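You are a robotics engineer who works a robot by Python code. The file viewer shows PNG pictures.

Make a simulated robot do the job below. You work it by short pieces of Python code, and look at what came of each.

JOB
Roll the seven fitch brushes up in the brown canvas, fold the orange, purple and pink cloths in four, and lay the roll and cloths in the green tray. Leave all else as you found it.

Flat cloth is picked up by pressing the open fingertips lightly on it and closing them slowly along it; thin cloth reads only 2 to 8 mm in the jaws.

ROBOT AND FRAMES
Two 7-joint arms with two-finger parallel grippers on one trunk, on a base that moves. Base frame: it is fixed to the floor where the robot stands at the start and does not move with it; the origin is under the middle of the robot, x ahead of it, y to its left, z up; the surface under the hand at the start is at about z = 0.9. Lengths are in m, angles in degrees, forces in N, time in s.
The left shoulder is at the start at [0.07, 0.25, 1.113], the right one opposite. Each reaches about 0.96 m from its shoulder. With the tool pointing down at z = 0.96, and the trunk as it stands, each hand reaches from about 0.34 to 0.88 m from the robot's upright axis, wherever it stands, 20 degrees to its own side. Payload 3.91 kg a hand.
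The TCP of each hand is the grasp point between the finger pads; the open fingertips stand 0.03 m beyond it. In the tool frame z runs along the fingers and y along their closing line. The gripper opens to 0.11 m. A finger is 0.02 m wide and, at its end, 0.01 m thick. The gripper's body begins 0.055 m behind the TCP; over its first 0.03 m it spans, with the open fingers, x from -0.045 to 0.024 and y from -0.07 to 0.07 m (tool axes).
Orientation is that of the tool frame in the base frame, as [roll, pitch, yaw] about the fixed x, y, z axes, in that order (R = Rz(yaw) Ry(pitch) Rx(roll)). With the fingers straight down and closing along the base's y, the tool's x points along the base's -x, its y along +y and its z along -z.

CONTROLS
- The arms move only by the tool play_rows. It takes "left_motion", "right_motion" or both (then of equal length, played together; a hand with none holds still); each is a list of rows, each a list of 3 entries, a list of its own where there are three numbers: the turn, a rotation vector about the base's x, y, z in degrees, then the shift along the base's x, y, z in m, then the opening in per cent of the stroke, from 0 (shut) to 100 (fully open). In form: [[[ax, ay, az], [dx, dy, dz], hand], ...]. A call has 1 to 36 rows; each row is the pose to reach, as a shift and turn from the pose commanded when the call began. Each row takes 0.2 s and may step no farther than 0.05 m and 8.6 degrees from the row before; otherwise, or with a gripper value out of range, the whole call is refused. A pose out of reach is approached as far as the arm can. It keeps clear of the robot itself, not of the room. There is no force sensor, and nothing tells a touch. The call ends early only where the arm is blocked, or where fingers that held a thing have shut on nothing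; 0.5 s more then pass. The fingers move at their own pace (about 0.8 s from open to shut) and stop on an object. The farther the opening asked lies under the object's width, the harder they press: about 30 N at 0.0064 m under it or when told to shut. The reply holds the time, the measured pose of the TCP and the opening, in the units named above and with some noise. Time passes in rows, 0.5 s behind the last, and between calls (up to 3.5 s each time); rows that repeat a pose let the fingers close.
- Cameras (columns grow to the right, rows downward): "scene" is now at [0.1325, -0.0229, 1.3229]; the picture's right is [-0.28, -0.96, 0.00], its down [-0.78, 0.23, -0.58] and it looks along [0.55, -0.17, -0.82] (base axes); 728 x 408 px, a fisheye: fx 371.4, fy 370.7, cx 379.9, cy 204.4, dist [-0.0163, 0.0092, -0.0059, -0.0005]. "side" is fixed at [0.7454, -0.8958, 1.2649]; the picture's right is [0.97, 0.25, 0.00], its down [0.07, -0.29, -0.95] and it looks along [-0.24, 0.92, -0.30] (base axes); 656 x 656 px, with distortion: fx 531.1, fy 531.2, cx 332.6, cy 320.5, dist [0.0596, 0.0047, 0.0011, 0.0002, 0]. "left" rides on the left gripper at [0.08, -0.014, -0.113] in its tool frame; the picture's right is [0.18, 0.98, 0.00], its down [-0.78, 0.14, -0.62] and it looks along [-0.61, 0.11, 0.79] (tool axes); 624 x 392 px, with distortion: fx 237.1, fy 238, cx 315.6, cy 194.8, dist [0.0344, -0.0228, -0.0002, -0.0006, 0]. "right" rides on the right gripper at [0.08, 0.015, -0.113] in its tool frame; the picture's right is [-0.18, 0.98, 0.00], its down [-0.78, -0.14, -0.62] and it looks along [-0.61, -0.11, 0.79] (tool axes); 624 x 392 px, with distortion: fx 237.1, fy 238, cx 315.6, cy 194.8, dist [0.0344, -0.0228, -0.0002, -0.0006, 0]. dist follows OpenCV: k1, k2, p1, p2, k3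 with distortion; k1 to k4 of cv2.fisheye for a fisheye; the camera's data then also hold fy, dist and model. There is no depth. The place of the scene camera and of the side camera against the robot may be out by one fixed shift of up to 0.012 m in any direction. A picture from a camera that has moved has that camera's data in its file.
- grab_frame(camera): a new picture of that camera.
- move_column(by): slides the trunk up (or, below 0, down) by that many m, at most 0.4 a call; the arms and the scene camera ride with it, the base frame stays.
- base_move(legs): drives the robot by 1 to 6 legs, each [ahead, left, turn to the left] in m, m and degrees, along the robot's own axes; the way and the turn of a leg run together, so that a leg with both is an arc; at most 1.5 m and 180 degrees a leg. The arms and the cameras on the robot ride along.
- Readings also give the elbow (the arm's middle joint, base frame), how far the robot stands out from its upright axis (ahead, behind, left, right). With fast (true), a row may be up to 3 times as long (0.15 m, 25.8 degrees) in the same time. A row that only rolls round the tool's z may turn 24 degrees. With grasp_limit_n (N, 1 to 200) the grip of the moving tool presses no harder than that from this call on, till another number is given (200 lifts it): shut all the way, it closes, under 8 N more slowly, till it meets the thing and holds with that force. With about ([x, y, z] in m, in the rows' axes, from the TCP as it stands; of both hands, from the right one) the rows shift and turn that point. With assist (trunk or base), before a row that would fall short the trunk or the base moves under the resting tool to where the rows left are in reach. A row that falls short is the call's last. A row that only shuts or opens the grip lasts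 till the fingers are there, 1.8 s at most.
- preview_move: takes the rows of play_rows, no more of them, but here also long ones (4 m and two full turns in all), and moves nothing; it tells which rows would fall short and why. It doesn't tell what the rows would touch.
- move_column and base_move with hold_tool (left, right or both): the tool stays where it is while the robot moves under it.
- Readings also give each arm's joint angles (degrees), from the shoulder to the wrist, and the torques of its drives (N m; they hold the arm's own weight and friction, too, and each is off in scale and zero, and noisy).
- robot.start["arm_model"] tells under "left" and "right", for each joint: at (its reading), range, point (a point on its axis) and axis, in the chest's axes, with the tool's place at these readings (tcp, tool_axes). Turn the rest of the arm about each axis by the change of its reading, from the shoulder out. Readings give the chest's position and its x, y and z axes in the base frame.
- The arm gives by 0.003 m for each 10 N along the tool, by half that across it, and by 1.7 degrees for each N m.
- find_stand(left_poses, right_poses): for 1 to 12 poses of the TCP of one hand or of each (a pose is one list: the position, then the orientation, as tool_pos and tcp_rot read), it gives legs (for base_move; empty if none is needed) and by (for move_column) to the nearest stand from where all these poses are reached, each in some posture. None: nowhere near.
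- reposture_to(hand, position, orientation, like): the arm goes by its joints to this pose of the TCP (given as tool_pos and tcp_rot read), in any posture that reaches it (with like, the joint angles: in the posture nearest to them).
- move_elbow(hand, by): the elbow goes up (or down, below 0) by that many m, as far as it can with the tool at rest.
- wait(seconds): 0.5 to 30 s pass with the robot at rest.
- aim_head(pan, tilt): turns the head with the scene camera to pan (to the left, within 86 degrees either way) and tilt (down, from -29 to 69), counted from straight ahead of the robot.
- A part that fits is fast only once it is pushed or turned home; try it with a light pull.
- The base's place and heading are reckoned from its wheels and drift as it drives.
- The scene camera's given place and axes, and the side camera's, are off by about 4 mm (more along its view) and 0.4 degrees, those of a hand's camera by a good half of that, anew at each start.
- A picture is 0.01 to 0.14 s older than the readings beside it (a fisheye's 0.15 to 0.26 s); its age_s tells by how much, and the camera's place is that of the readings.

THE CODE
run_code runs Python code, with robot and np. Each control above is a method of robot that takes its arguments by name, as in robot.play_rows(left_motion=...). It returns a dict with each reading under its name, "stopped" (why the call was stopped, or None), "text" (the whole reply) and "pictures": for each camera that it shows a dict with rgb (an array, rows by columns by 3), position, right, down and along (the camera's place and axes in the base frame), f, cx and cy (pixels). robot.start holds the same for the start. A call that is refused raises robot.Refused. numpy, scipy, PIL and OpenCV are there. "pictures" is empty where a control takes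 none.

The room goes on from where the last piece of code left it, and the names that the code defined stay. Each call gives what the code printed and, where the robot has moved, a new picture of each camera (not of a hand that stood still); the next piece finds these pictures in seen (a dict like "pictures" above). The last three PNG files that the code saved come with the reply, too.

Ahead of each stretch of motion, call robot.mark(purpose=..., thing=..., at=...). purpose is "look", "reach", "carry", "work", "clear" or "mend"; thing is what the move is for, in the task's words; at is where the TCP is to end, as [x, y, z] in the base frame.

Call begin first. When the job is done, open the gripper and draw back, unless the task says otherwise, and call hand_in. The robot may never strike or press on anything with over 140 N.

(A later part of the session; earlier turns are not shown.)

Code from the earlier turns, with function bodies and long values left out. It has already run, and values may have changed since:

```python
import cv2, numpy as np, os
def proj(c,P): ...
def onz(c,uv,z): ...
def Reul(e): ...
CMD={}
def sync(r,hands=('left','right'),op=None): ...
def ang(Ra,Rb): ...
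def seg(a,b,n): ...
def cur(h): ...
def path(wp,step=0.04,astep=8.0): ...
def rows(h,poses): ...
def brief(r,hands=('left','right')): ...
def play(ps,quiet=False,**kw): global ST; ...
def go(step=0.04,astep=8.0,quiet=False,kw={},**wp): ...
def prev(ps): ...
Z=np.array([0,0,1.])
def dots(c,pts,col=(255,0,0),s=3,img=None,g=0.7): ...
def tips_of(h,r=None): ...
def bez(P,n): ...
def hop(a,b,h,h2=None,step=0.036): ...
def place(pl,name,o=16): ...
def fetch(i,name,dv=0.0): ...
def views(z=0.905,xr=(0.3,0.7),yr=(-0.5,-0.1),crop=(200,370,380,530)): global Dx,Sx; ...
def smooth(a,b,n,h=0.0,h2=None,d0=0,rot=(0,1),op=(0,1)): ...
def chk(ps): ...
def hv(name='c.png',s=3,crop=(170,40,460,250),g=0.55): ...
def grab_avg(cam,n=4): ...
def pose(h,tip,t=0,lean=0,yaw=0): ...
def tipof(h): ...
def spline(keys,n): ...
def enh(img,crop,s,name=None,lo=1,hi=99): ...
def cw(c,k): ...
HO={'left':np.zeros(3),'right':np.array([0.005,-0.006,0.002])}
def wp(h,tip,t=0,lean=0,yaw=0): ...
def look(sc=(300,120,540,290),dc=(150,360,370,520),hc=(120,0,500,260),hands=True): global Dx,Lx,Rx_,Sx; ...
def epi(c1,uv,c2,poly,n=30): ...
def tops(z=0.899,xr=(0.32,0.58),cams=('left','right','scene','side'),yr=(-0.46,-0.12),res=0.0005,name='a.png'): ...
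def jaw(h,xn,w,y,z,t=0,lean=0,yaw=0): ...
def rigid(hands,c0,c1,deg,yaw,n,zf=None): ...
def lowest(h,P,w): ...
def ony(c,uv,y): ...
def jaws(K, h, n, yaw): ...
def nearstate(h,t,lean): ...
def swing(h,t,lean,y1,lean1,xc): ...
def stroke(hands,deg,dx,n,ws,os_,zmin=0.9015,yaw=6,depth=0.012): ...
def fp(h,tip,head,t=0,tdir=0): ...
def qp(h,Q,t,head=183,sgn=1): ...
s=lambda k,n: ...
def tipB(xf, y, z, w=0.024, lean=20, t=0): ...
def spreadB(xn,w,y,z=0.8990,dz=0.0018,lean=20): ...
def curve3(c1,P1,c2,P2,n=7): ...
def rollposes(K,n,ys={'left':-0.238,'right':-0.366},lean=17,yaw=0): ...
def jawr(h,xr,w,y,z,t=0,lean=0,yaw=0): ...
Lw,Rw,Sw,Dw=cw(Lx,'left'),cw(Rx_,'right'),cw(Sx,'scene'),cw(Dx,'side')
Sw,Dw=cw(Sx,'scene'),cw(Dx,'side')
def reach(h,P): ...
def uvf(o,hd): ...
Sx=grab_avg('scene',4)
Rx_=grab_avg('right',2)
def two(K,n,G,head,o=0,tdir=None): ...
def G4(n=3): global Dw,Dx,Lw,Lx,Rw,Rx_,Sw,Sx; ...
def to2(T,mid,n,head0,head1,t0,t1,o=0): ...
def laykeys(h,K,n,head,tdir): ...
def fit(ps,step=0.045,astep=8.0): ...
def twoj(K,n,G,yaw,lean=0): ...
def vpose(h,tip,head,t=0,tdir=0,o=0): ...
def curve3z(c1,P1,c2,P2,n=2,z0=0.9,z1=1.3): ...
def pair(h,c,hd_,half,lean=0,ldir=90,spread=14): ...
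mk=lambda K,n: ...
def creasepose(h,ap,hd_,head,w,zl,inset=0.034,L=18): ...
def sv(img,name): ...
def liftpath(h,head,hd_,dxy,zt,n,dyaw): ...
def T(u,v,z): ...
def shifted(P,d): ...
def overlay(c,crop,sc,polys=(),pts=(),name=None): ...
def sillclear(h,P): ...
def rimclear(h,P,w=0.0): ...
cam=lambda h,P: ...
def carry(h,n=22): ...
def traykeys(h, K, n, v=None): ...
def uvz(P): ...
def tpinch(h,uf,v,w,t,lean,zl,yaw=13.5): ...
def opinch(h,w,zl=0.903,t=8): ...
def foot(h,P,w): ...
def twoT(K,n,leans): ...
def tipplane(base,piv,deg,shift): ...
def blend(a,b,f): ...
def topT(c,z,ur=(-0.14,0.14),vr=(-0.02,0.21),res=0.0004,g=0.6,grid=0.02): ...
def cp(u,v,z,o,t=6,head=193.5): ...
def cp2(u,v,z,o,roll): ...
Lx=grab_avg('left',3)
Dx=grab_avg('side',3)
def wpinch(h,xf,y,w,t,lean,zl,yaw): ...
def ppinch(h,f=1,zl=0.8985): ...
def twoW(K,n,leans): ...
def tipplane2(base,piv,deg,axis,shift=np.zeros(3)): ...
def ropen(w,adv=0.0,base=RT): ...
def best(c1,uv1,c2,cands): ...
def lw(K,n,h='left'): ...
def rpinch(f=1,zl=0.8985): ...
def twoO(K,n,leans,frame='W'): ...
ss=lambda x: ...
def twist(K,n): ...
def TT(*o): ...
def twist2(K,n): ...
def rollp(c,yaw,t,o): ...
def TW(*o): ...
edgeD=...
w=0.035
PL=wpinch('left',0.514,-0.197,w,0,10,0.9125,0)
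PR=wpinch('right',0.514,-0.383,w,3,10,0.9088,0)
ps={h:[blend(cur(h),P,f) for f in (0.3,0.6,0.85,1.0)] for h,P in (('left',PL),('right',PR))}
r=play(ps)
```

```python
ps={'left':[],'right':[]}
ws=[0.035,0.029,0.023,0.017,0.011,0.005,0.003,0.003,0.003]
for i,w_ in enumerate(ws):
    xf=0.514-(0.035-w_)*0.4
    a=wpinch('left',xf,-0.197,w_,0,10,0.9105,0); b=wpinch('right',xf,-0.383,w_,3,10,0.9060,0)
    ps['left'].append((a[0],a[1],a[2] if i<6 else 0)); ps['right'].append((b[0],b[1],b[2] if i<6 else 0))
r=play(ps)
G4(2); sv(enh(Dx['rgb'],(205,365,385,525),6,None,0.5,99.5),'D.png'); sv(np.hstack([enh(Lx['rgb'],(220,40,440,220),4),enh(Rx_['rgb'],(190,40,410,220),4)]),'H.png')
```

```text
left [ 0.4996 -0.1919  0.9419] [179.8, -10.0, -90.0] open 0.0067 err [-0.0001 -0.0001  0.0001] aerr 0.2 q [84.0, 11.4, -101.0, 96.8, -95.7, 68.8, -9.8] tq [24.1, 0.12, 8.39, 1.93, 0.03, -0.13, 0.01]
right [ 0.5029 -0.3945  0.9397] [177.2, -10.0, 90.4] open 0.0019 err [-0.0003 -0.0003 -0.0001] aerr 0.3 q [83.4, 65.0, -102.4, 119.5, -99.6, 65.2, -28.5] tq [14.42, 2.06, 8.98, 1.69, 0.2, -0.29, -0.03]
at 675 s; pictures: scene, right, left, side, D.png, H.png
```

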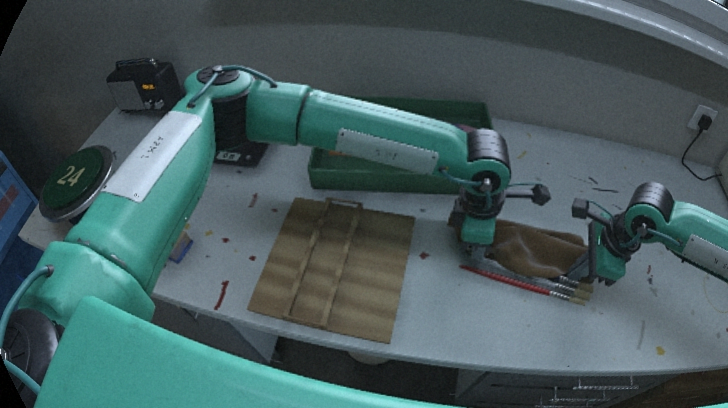

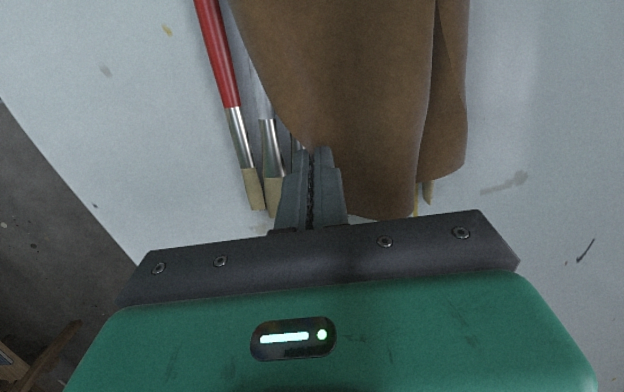

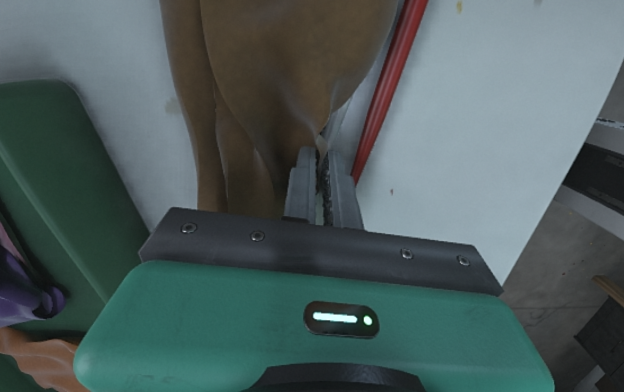

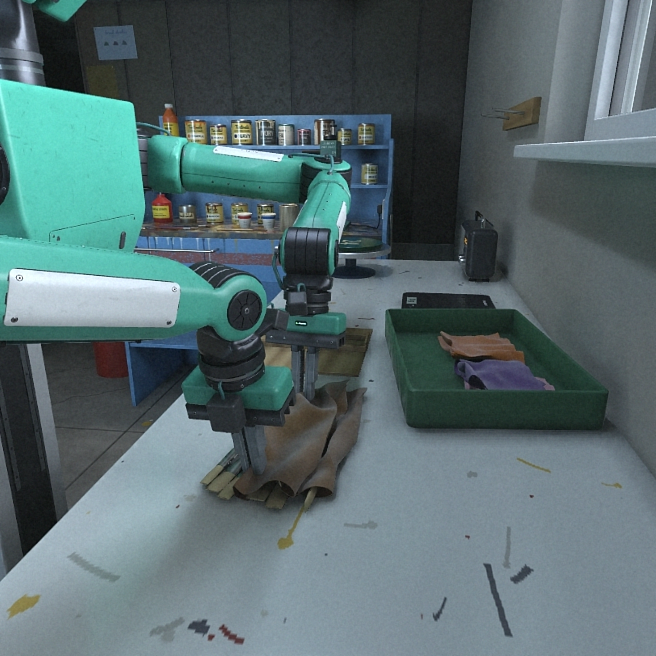

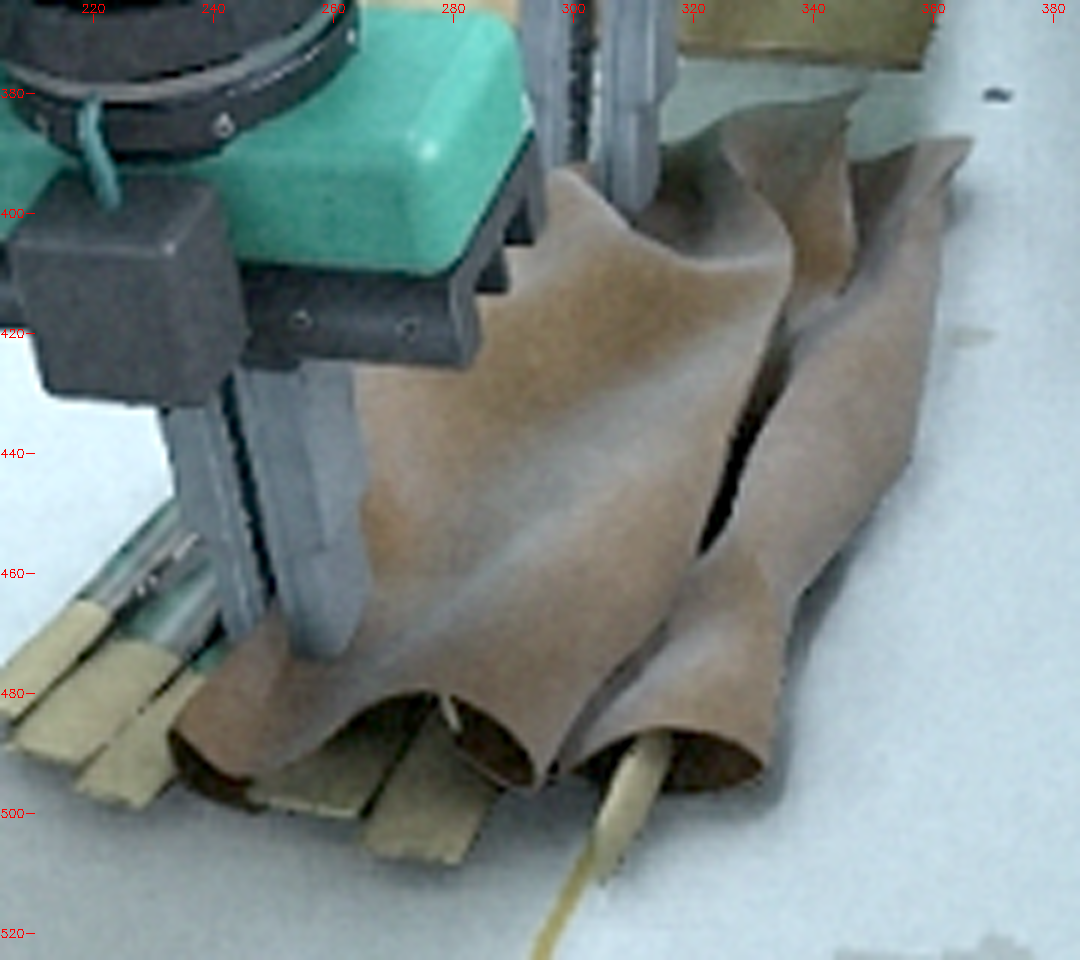

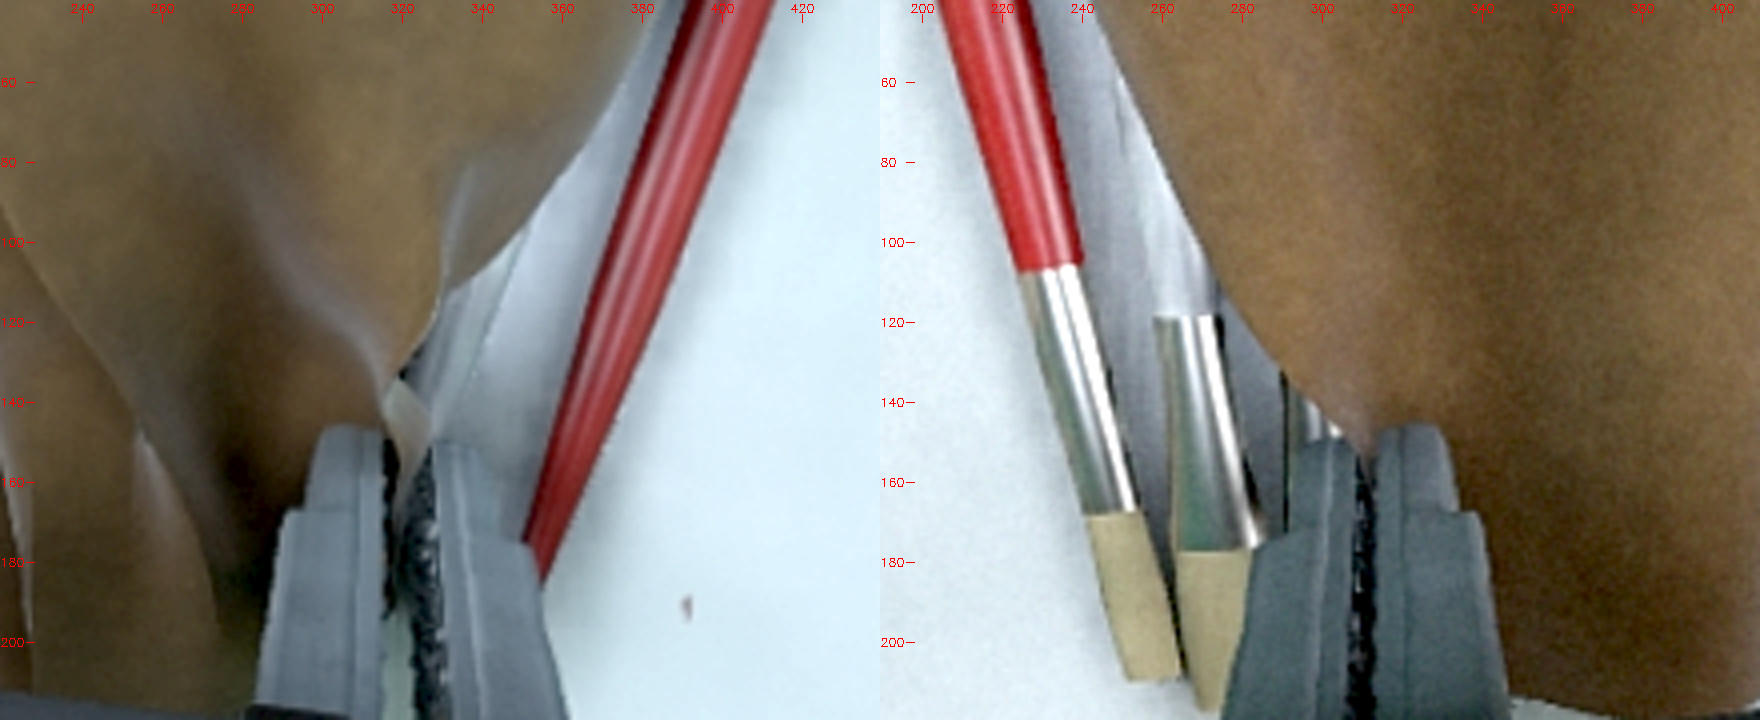

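```python
tL,tR=tipof('left')-HO['left'],tipof('right')-HO['right']; print(tL,tR)
K=[(tL[0],tL[1],tL[2],0,tR[0],tR[1],tR[2],3),(tL[0]+0.002,tL[1]+0.001,tL[2]+0.02,3,tR[0]+0.002,tR[1]-0.001,tR[2]+0.022,5),(tL[0]+0.012,tL[1]+0.003,0.965,8,tR[0]+0.012,tR[1]-0.003,0.965,8)]
def two8(K,n,lean=10,yaw=0,o=0):
    S_=spline(K,n); return {'left':[wp('left',k[:3],k[3],lean,yaw)+(o,) for k in S_],'right':[wp('right',k[4:7],k[7],lean,yaw)+(o,) for k in S_]}
ps=two8(K,6); chk(ps)
robot.mark(purpose='mend',thing='brown canvas (lift it off the brushes and lay it flat)',at=[0.61,-0.30,0.93])
try: r=play(ps)
except RuntimeError as e: print(e)
G4(2); sv(enh(Dx['rgb'],(190,340,385,525),5,None,0.5,99.5),'D.png'); sv(np.hstack([enh(Lx['rgb'],(220,0,440,220),4),enh(Rx_['rgb'],(190,0,410,220),4)]),'H.png'); sv(enh(Sx['rgb'],(430,190,650,320),5),'S.png')
```

```text
[ 0.4997 -0.197   0.9122] [ 0.4997 -0.383   0.9083]
left 6 max step 0.013 max turn 1.9
right 6 max step 0.014 max turn 1.1
left [ 0.5074 -0.1888  0.9946] [-171.8, -9.8, -91.5] open 0.0024 err [-0.0002 -0.      0.0003] aerr 0.2 q [89.2, 12.7, -99.5, 102.3, -100.3, 69.9, -5.0] tq [23.81, 0.28, 8.19, 0.76, -0.06, -0.27, -0.02]
right [ 0.5127 -0.3976  0.9957] [171.9, -10.1, 91.3] open 0.0019 err [ 0.0001 -0.0004 -0.0006] aerr 0.2 q [87.4, 67.6, -98.5, 123.0, -99.4, 68.6, -27.9] tq [13.47, 0.96, 9.43, 0.47, 0.04, -0.41, 0.0]
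at 677 s; pictures: scene, right, left, side, D.png, H.png, S.png
```

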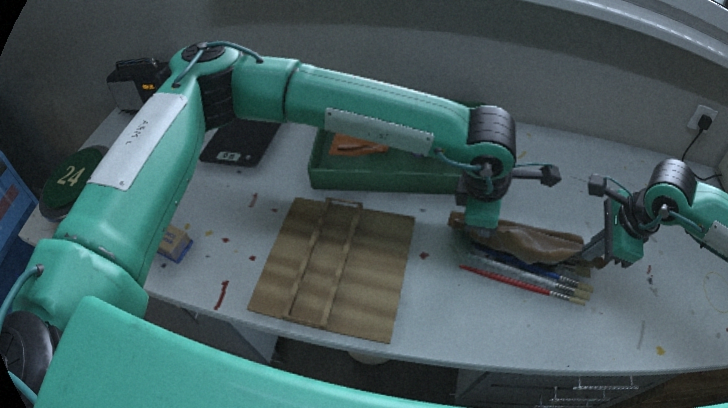

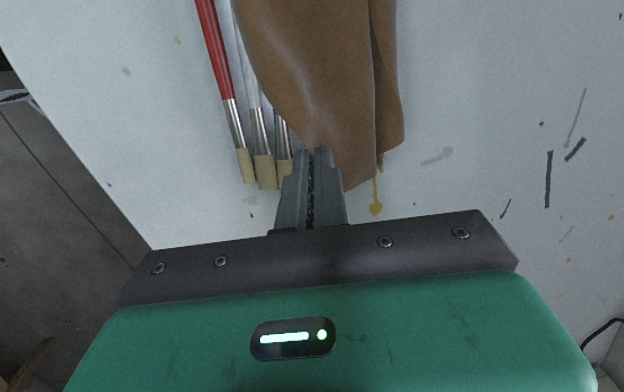

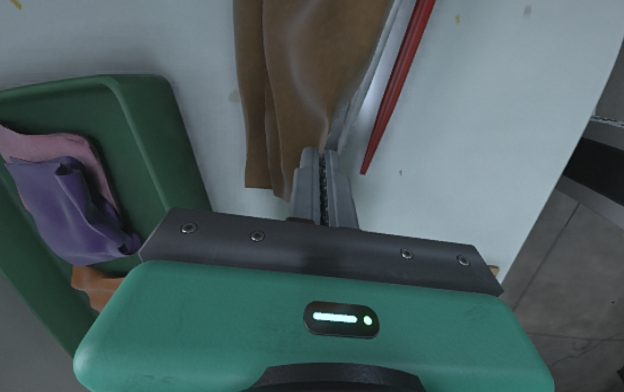

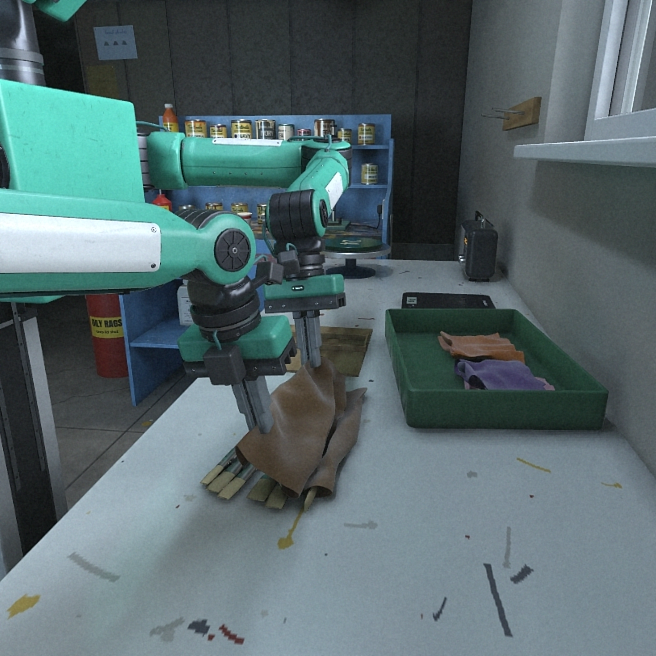

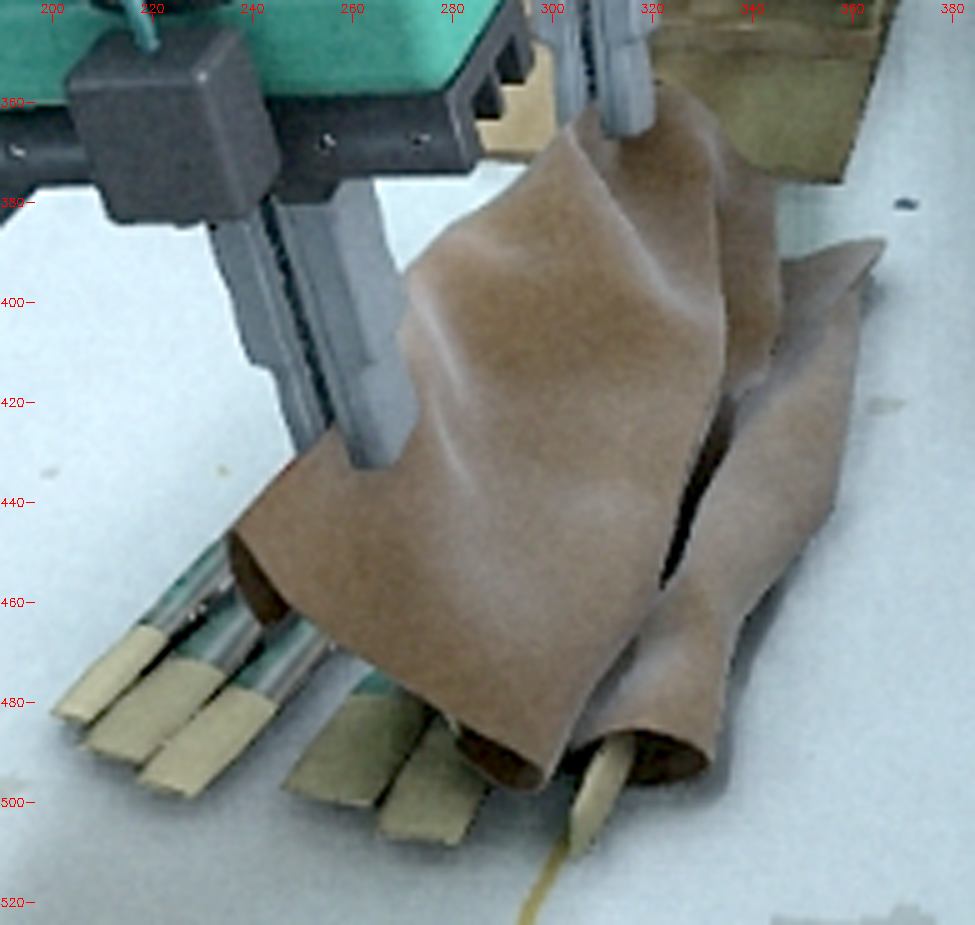

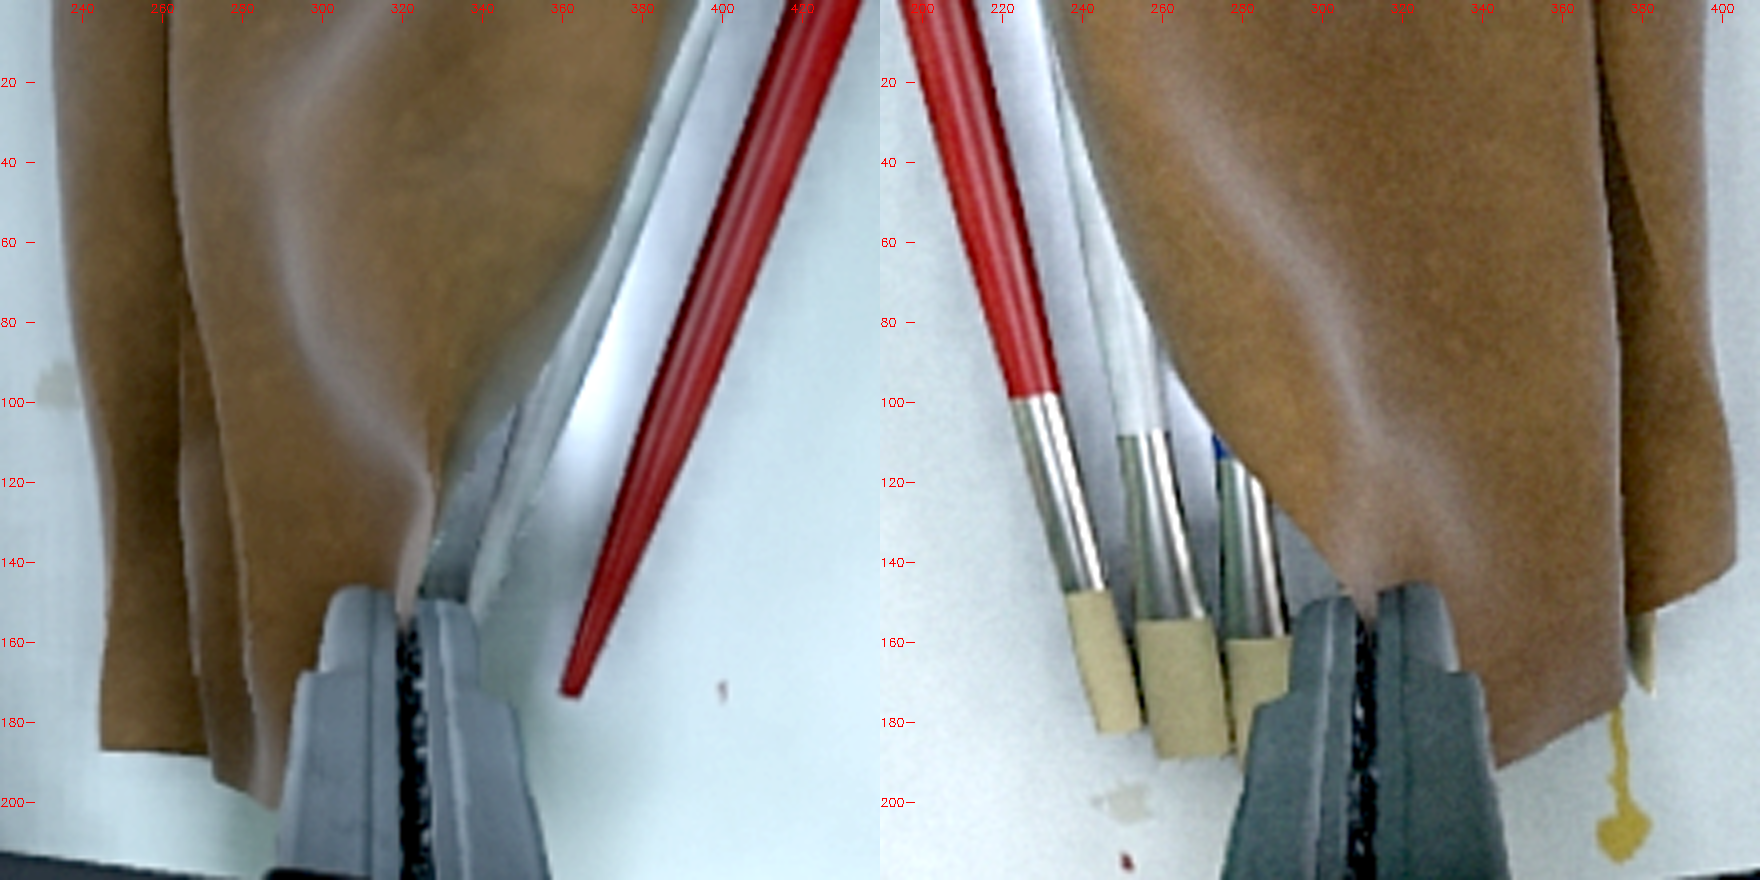

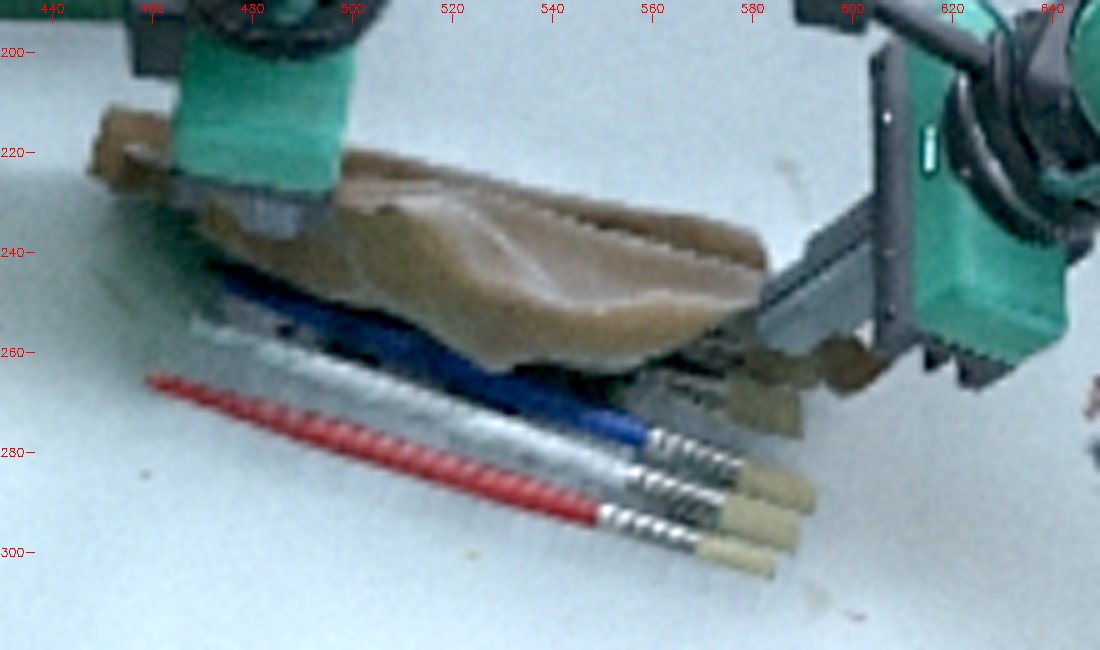

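```python
tL,tR=tipof('left')-HO['left'],tipof('right')-HO['right']
K=[(*tL,8,*tR,8),(0.535,-0.189,1.02,13,0.537,-0.390,1.02,13),(0.565,-0.187,1.075,19,0.568,-0.391,1.075,19),(0.585,-0.187,1.12,24,0.590,-0.391,1.12,24),(0.59,-0.19,1.155,28,0.596,-0.394,1.155,28)]
ps=two8(K,14); chk(ps); r=prev(ps)
if 'every row' in r['text']:
    try: r=play(ps)
    except RuntimeError as e: print(e)
    G4(3); sv(enh(Dx['rgb'],(190,200,440,525),3,None,0.5,99.5),'D.png'); sv(enh(Sx['rgb'],(400,60,700,320),4),'S.png')
```

```text
left 14 max step 0.018 max turn 1.8
right 14 max step 0.018 max turn 1.8
every row is in reach
left [ 0.5769 -0.1853  1.1808] [-151.5, -8.9, -94.7] open 0.0024 err [ 0.0008 -0.0005 -0.0003] aerr 0.2 q [104.8, 13.7, -92.0, 100.7, -102.3, 74.6, -7.9] tq [23.93, 1.56, 8.14, -1.69, -0.39, -0.24, -0.04]
right [ 0.587  -0.4057  1.1832] [151.8, -8.9, 94.6] open 0.0019 err [-0.0001 -0.0005  0.0001] aerr 0.2 q [102.9, 67.0, -88.7, 119.6, -97.8, 75.8, -32.1] tq [14.53, -3.08, 9.72, -1.76, -0.22, -0.46, 0.0]
at 681 s; pictures: scene, right, left, side, D.png, S.png
```

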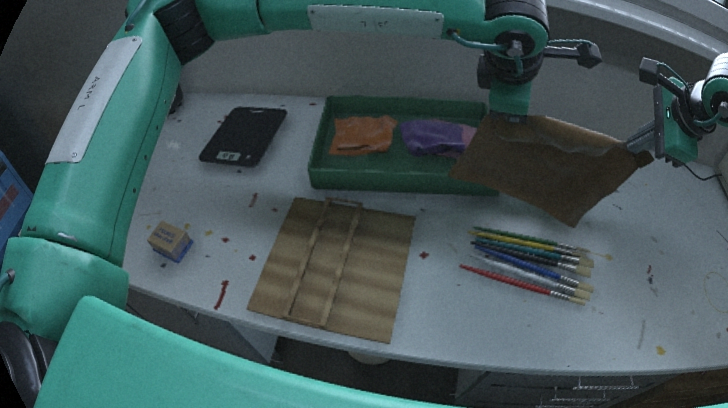

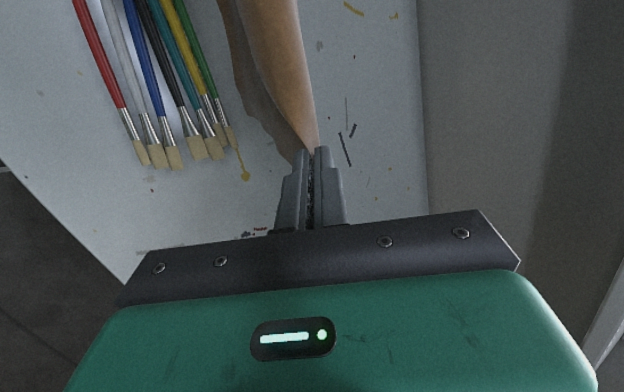

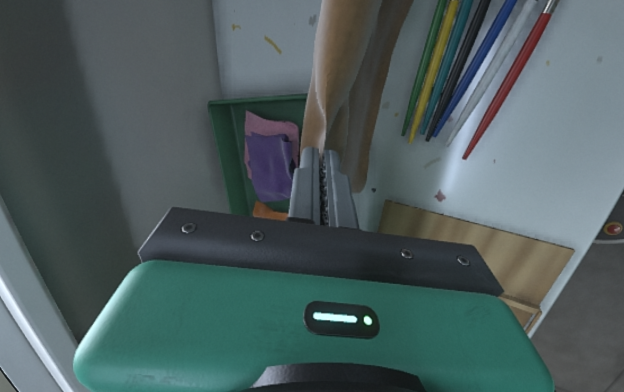

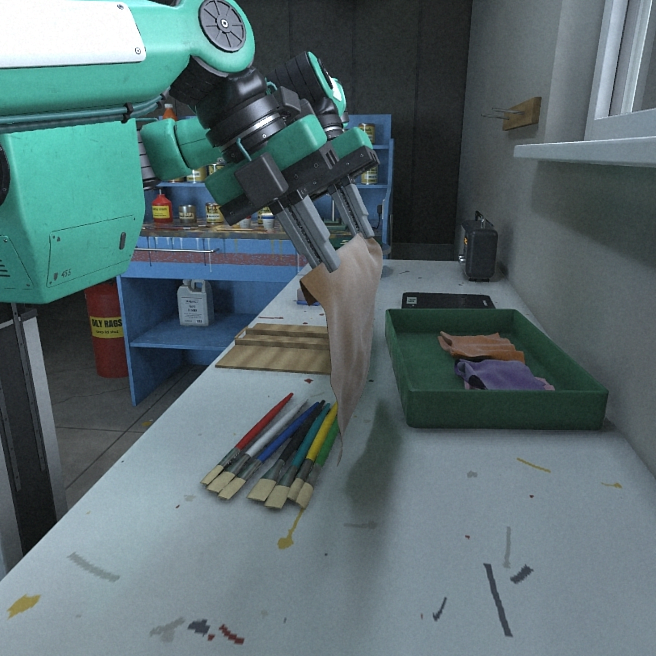

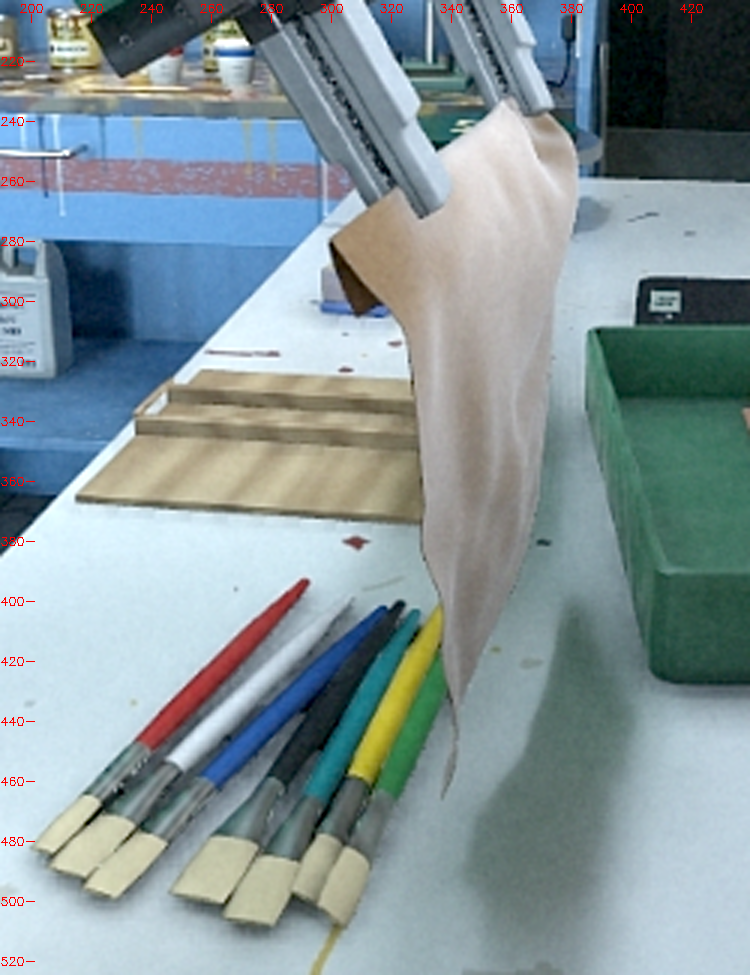

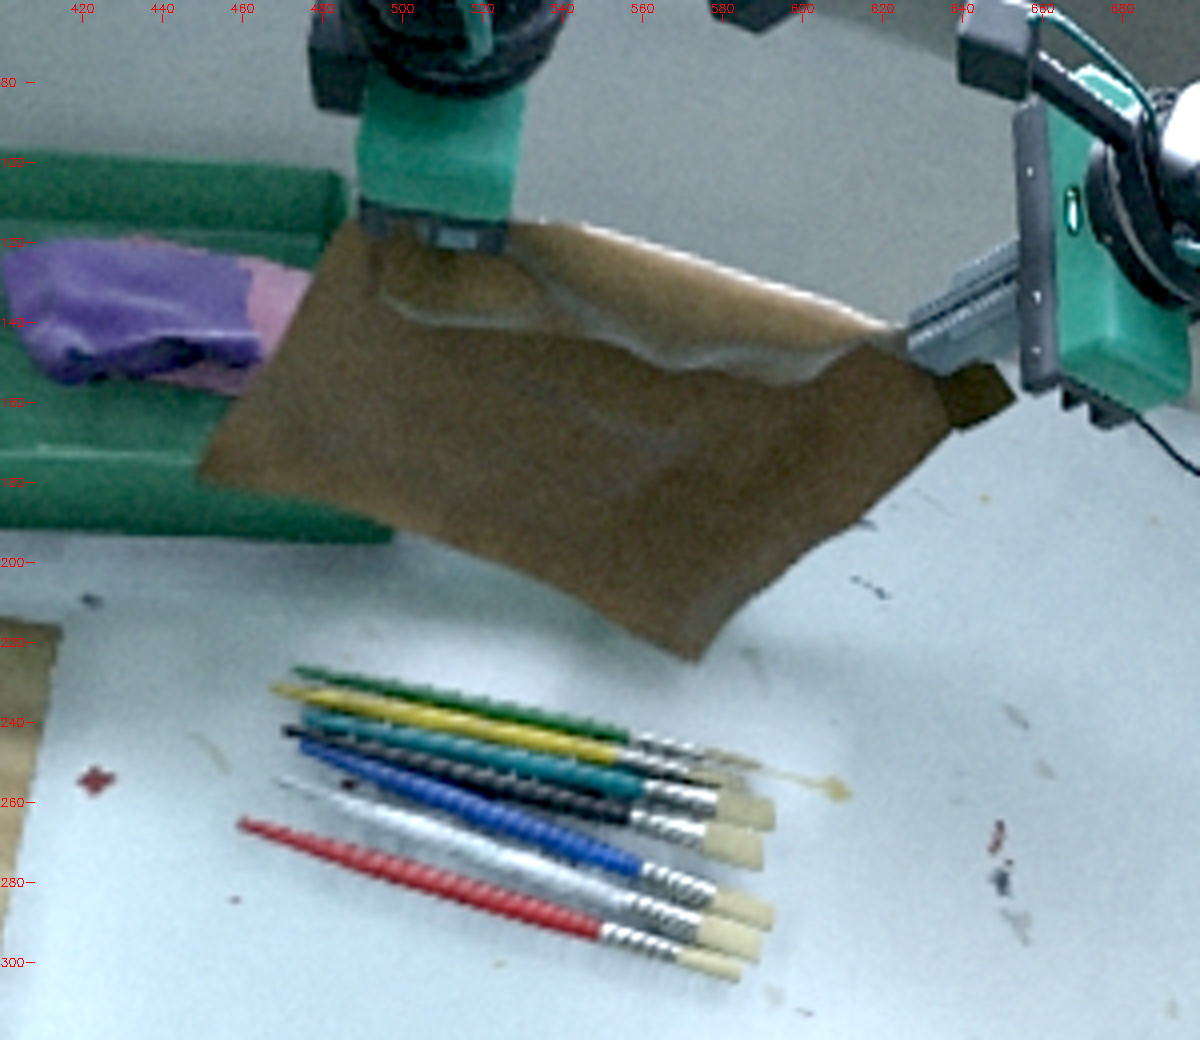

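```python
print('bottom right',TW((Sw,(573,225)),(Dw,(337,466))),'top right',TW((Sw,(653,159)),(Dw,(299,280))),TW((Sw,(640,167)),(Dw,(310,305))))
print('bottom left',[onz(Sw,np.array((449,179.)),z).round(3) for z in (0.93,0.95)])
Sb=Sw
robot.mark(purpose='mend',thing='brown canvas (lay it flat on the free table)',at=[0.63,-0.32,0.93])
r=robot.base_move(legs=[[0.0,-0.13,0.0]]); ST=r; sync(r); brief(r); print(r['stopped'],r['robot x, y, heading'])
G4(4); sv(enh(Dx['rgb'],(150,200,450,620),2.5,None,0.5,99.5),'D.png'); sv(enh(Sx['rgb'],(300,60,700,320),3),'S.png')
print({h:(tipof(h)-HO[h]).round(4) for h in CMD})
```

```text
bottom right (array([ 0.601, -0.378,  0.926]), [0.0044, 0.0044]) top right (array([ 0.575, -0.433,  1.152]), [0.0024, 0.0024]) (array([ 0.582, -0.423,  1.125]), [0.0017, 0.0017])
bottom left [array([ 0.643, -0.108,  0.93 ]), array([ 0.623, -0.109,  0.95 ])]
left [ 0.5901 -0.3149  1.1808] [-151.6, -8.8, -94.6] open 0.0024 err [0. 0. 0.] aerr 0.0 q [104.8, 13.6, -92.0, 100.7, -102.2, 74.6, -7.8] tq [24.8, 3.14, 8.54, -1.43, -0.48, -0.3, -0.04]
right [ 0.6013 -0.5349  1.1824] [151.8, -9.0, 94.7] open 0.0019 err [0. 0. 0.] aerr 0.0 q [102.8, 67.1, -88.7, 119.6, -97.7, 75.7, -32.1] tq [14.84, -3.62, 9.57, -0.95, -0.28, -0.4, 0.03]
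None [-0.0002, -0.2869, 6.1]
{'left': array([ 0.604 , -0.3201,  1.1547]), 'right': array([ 0.6101, -0.5236,  1.1543])}
at 685 s; pictures: scene, right, left, side, D.png, S.png
```

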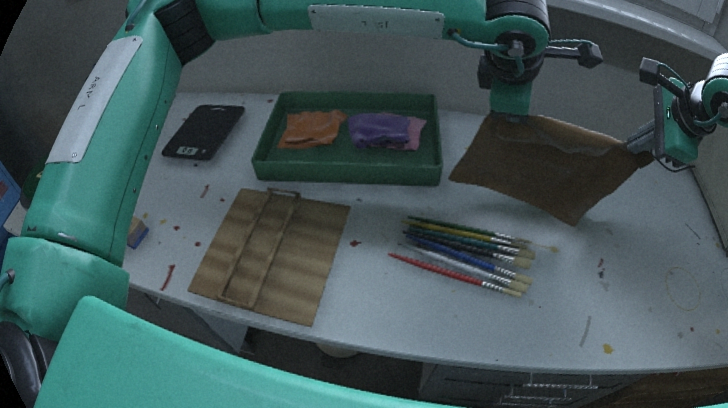

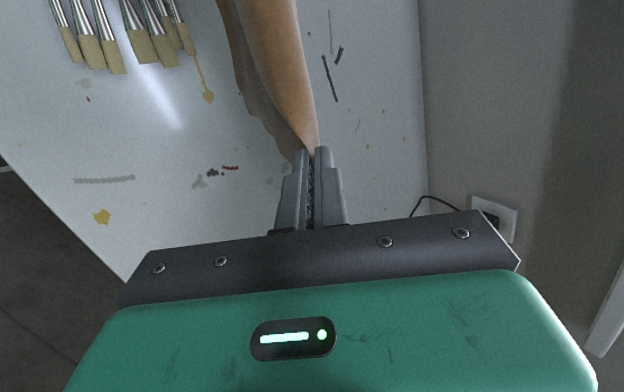

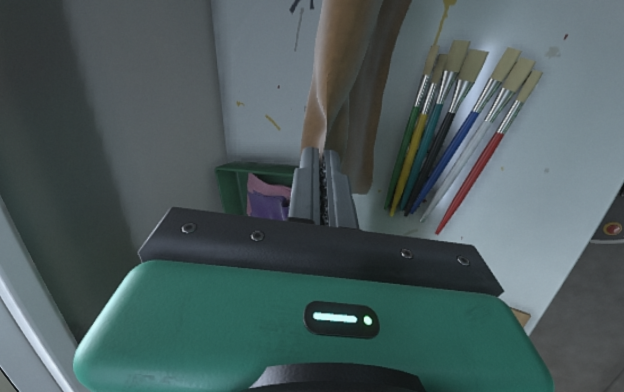

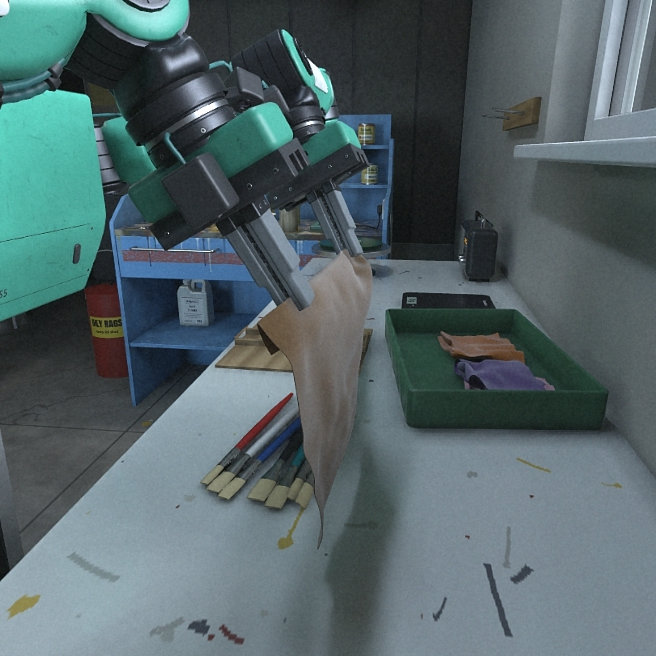

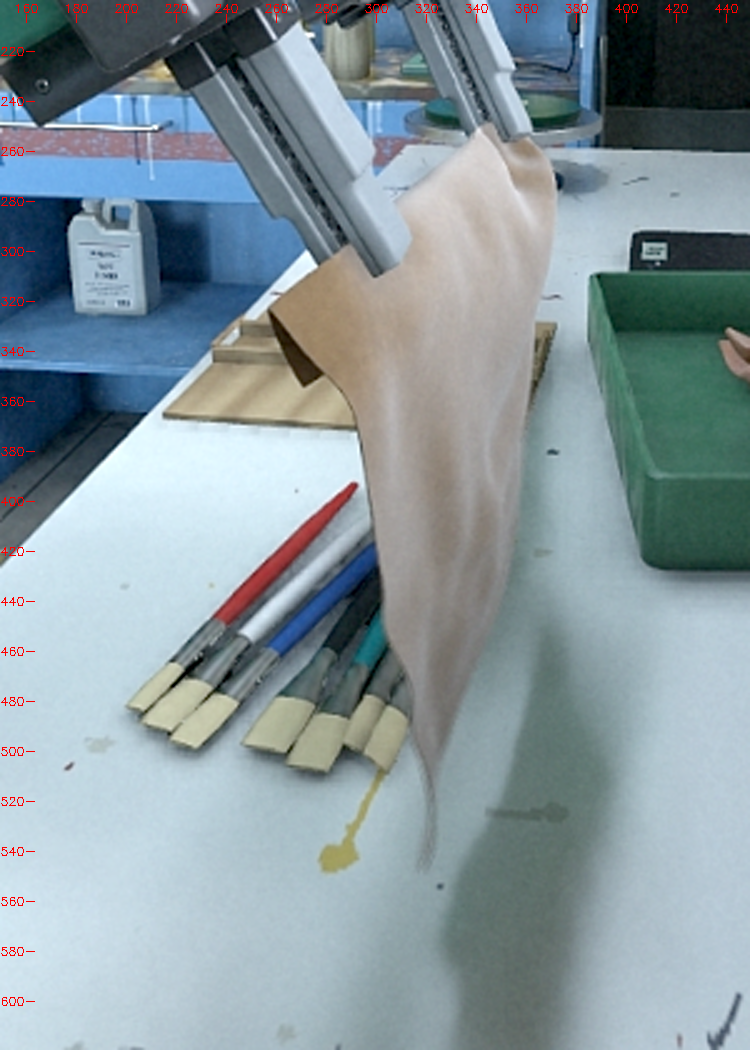

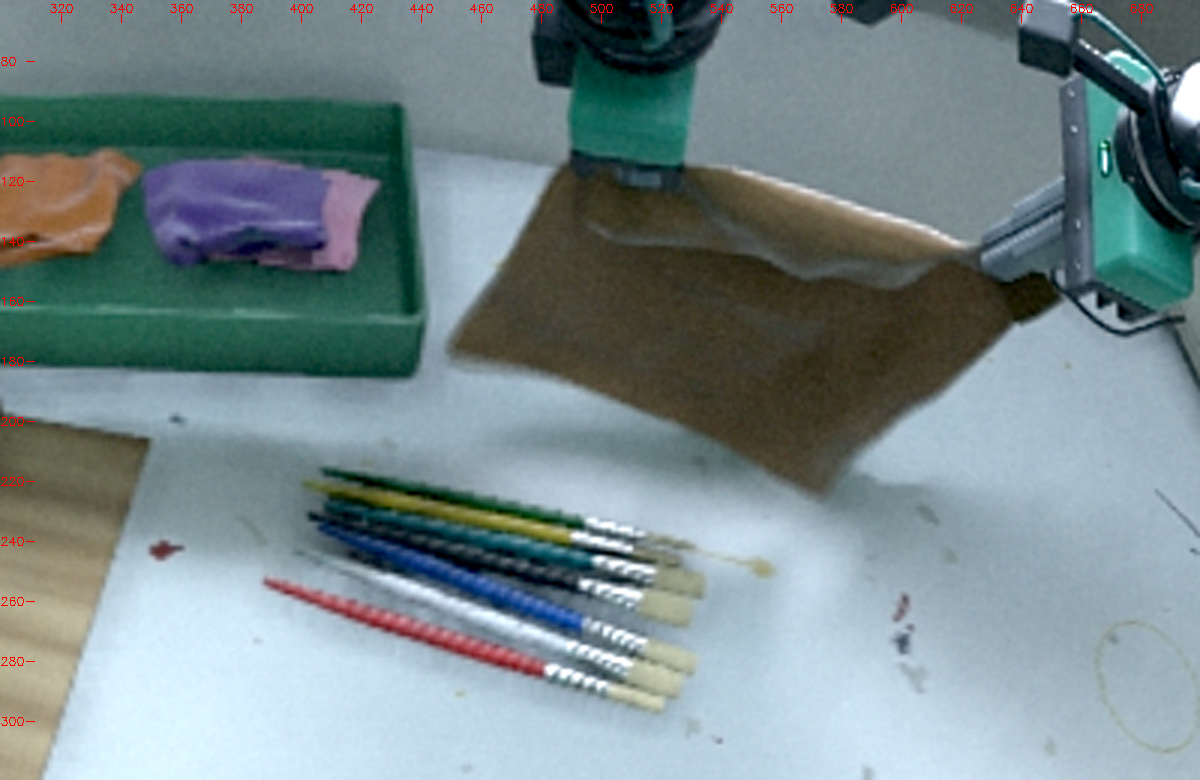

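```python
tL,tR=tipof('left')-HO['left'],tipof('right')-HO['right']
B=[(0.72,1.157,42),(0.82,1.15,55),(0.852,1.133,59),(0.832,1.103,55),(0.772,1.048,42),(0.705,0.99,22),(0.655,0.95,2),(0.638,0.928,-12),(0.642,0.9045,-18)]
K=[(*tL,28,*tR,28)]+[(x,-0.315,z,t,x+0.008,-0.519,z,t) for x,z,t in B]
ps=fit(two8(K,33)); chk(ps)
for h in ps: print(h,min(round(sillclear(h,P),3) for P in ps[h]),min(round(rimclear(h,P),3) for P in ps[h]),lowest(h,ps[h][-1],0.002))
r=prev(ps)
```

```text
left 33 max step 0.032 max turn 5.8
right 33 max step 0.032 max turn 5.8
left 0.035 0.05 [0.8994, 0.9576]
right 0.053 0.294 [0.8994, 0.9576]
every row is in reach
at 685 s; pictures: scene, side
```

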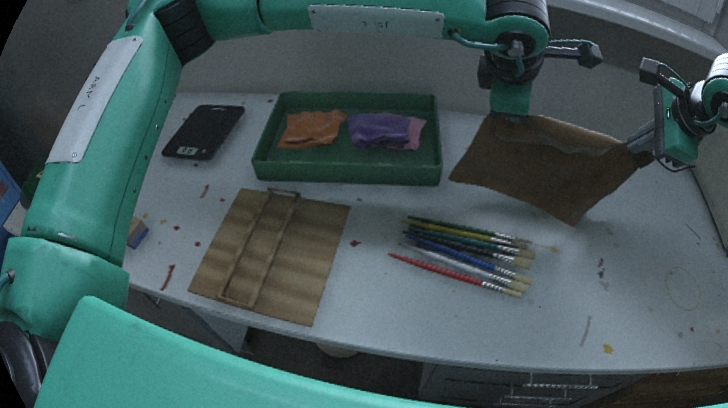

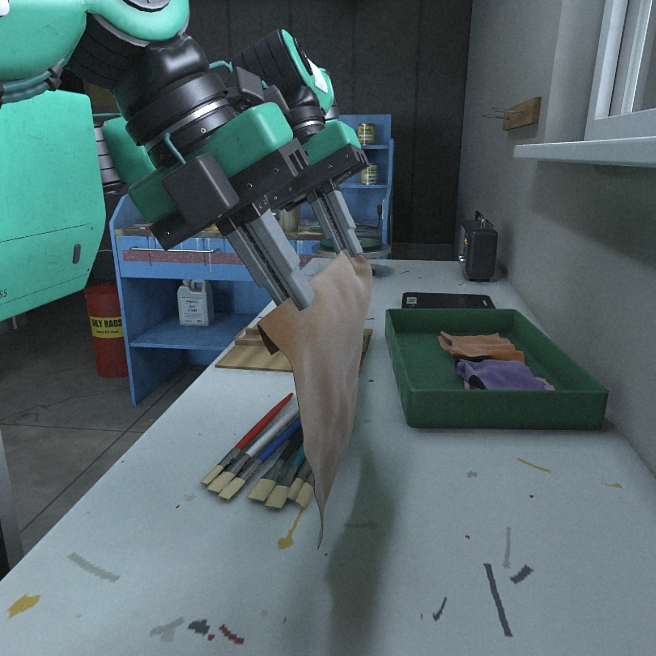

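```python
print([round(float((P[0]+0.03*P[1][:,2])[2]),3) for P in ps['left']][22:])
r=play({h:ps[h][:27] for h in ps})
G4(3); sv(enh(Dx['rgb'],(230,380,650,656),2.8,None,0.5,99.5),'D.png'); sv(enh(Sx['rgb'],(380,110,680,300),4),'S.png')
```

```text
[0.977, 0.966, 0.956, 0.948, 0.941, 0.936, 0.93, 0.924, 0.918, 0.911, 0.904]
left [ 0.6485 -0.308   0.9707] [176.1, -9.9, -89.3] open 0.0024 err [0.0003 0.0018 0.0001] aerr 0.1 q [84.2, 4.8, -95.0, 67.8, -84.7, 76.3, -33.8] tq [29.04, -0.28, 7.49, 1.77, 0.15, -0.17, 0.07]
right [ 0.6606 -0.5296  0.9726] [-176.2, -10.0, 89.2] open 0.0019 err [-0.0006  0.0006  0.    ] aerr 0.2 q [85.3, 51.8, -96.1, 89.5, -83.0, 75.8, -47.4] tq [20.29, 1.34, 10.21, 0.99, 0.39, -0.2, -0.11]
at 691 s; pictures: scene, right, left, side, D.png, S.png
```

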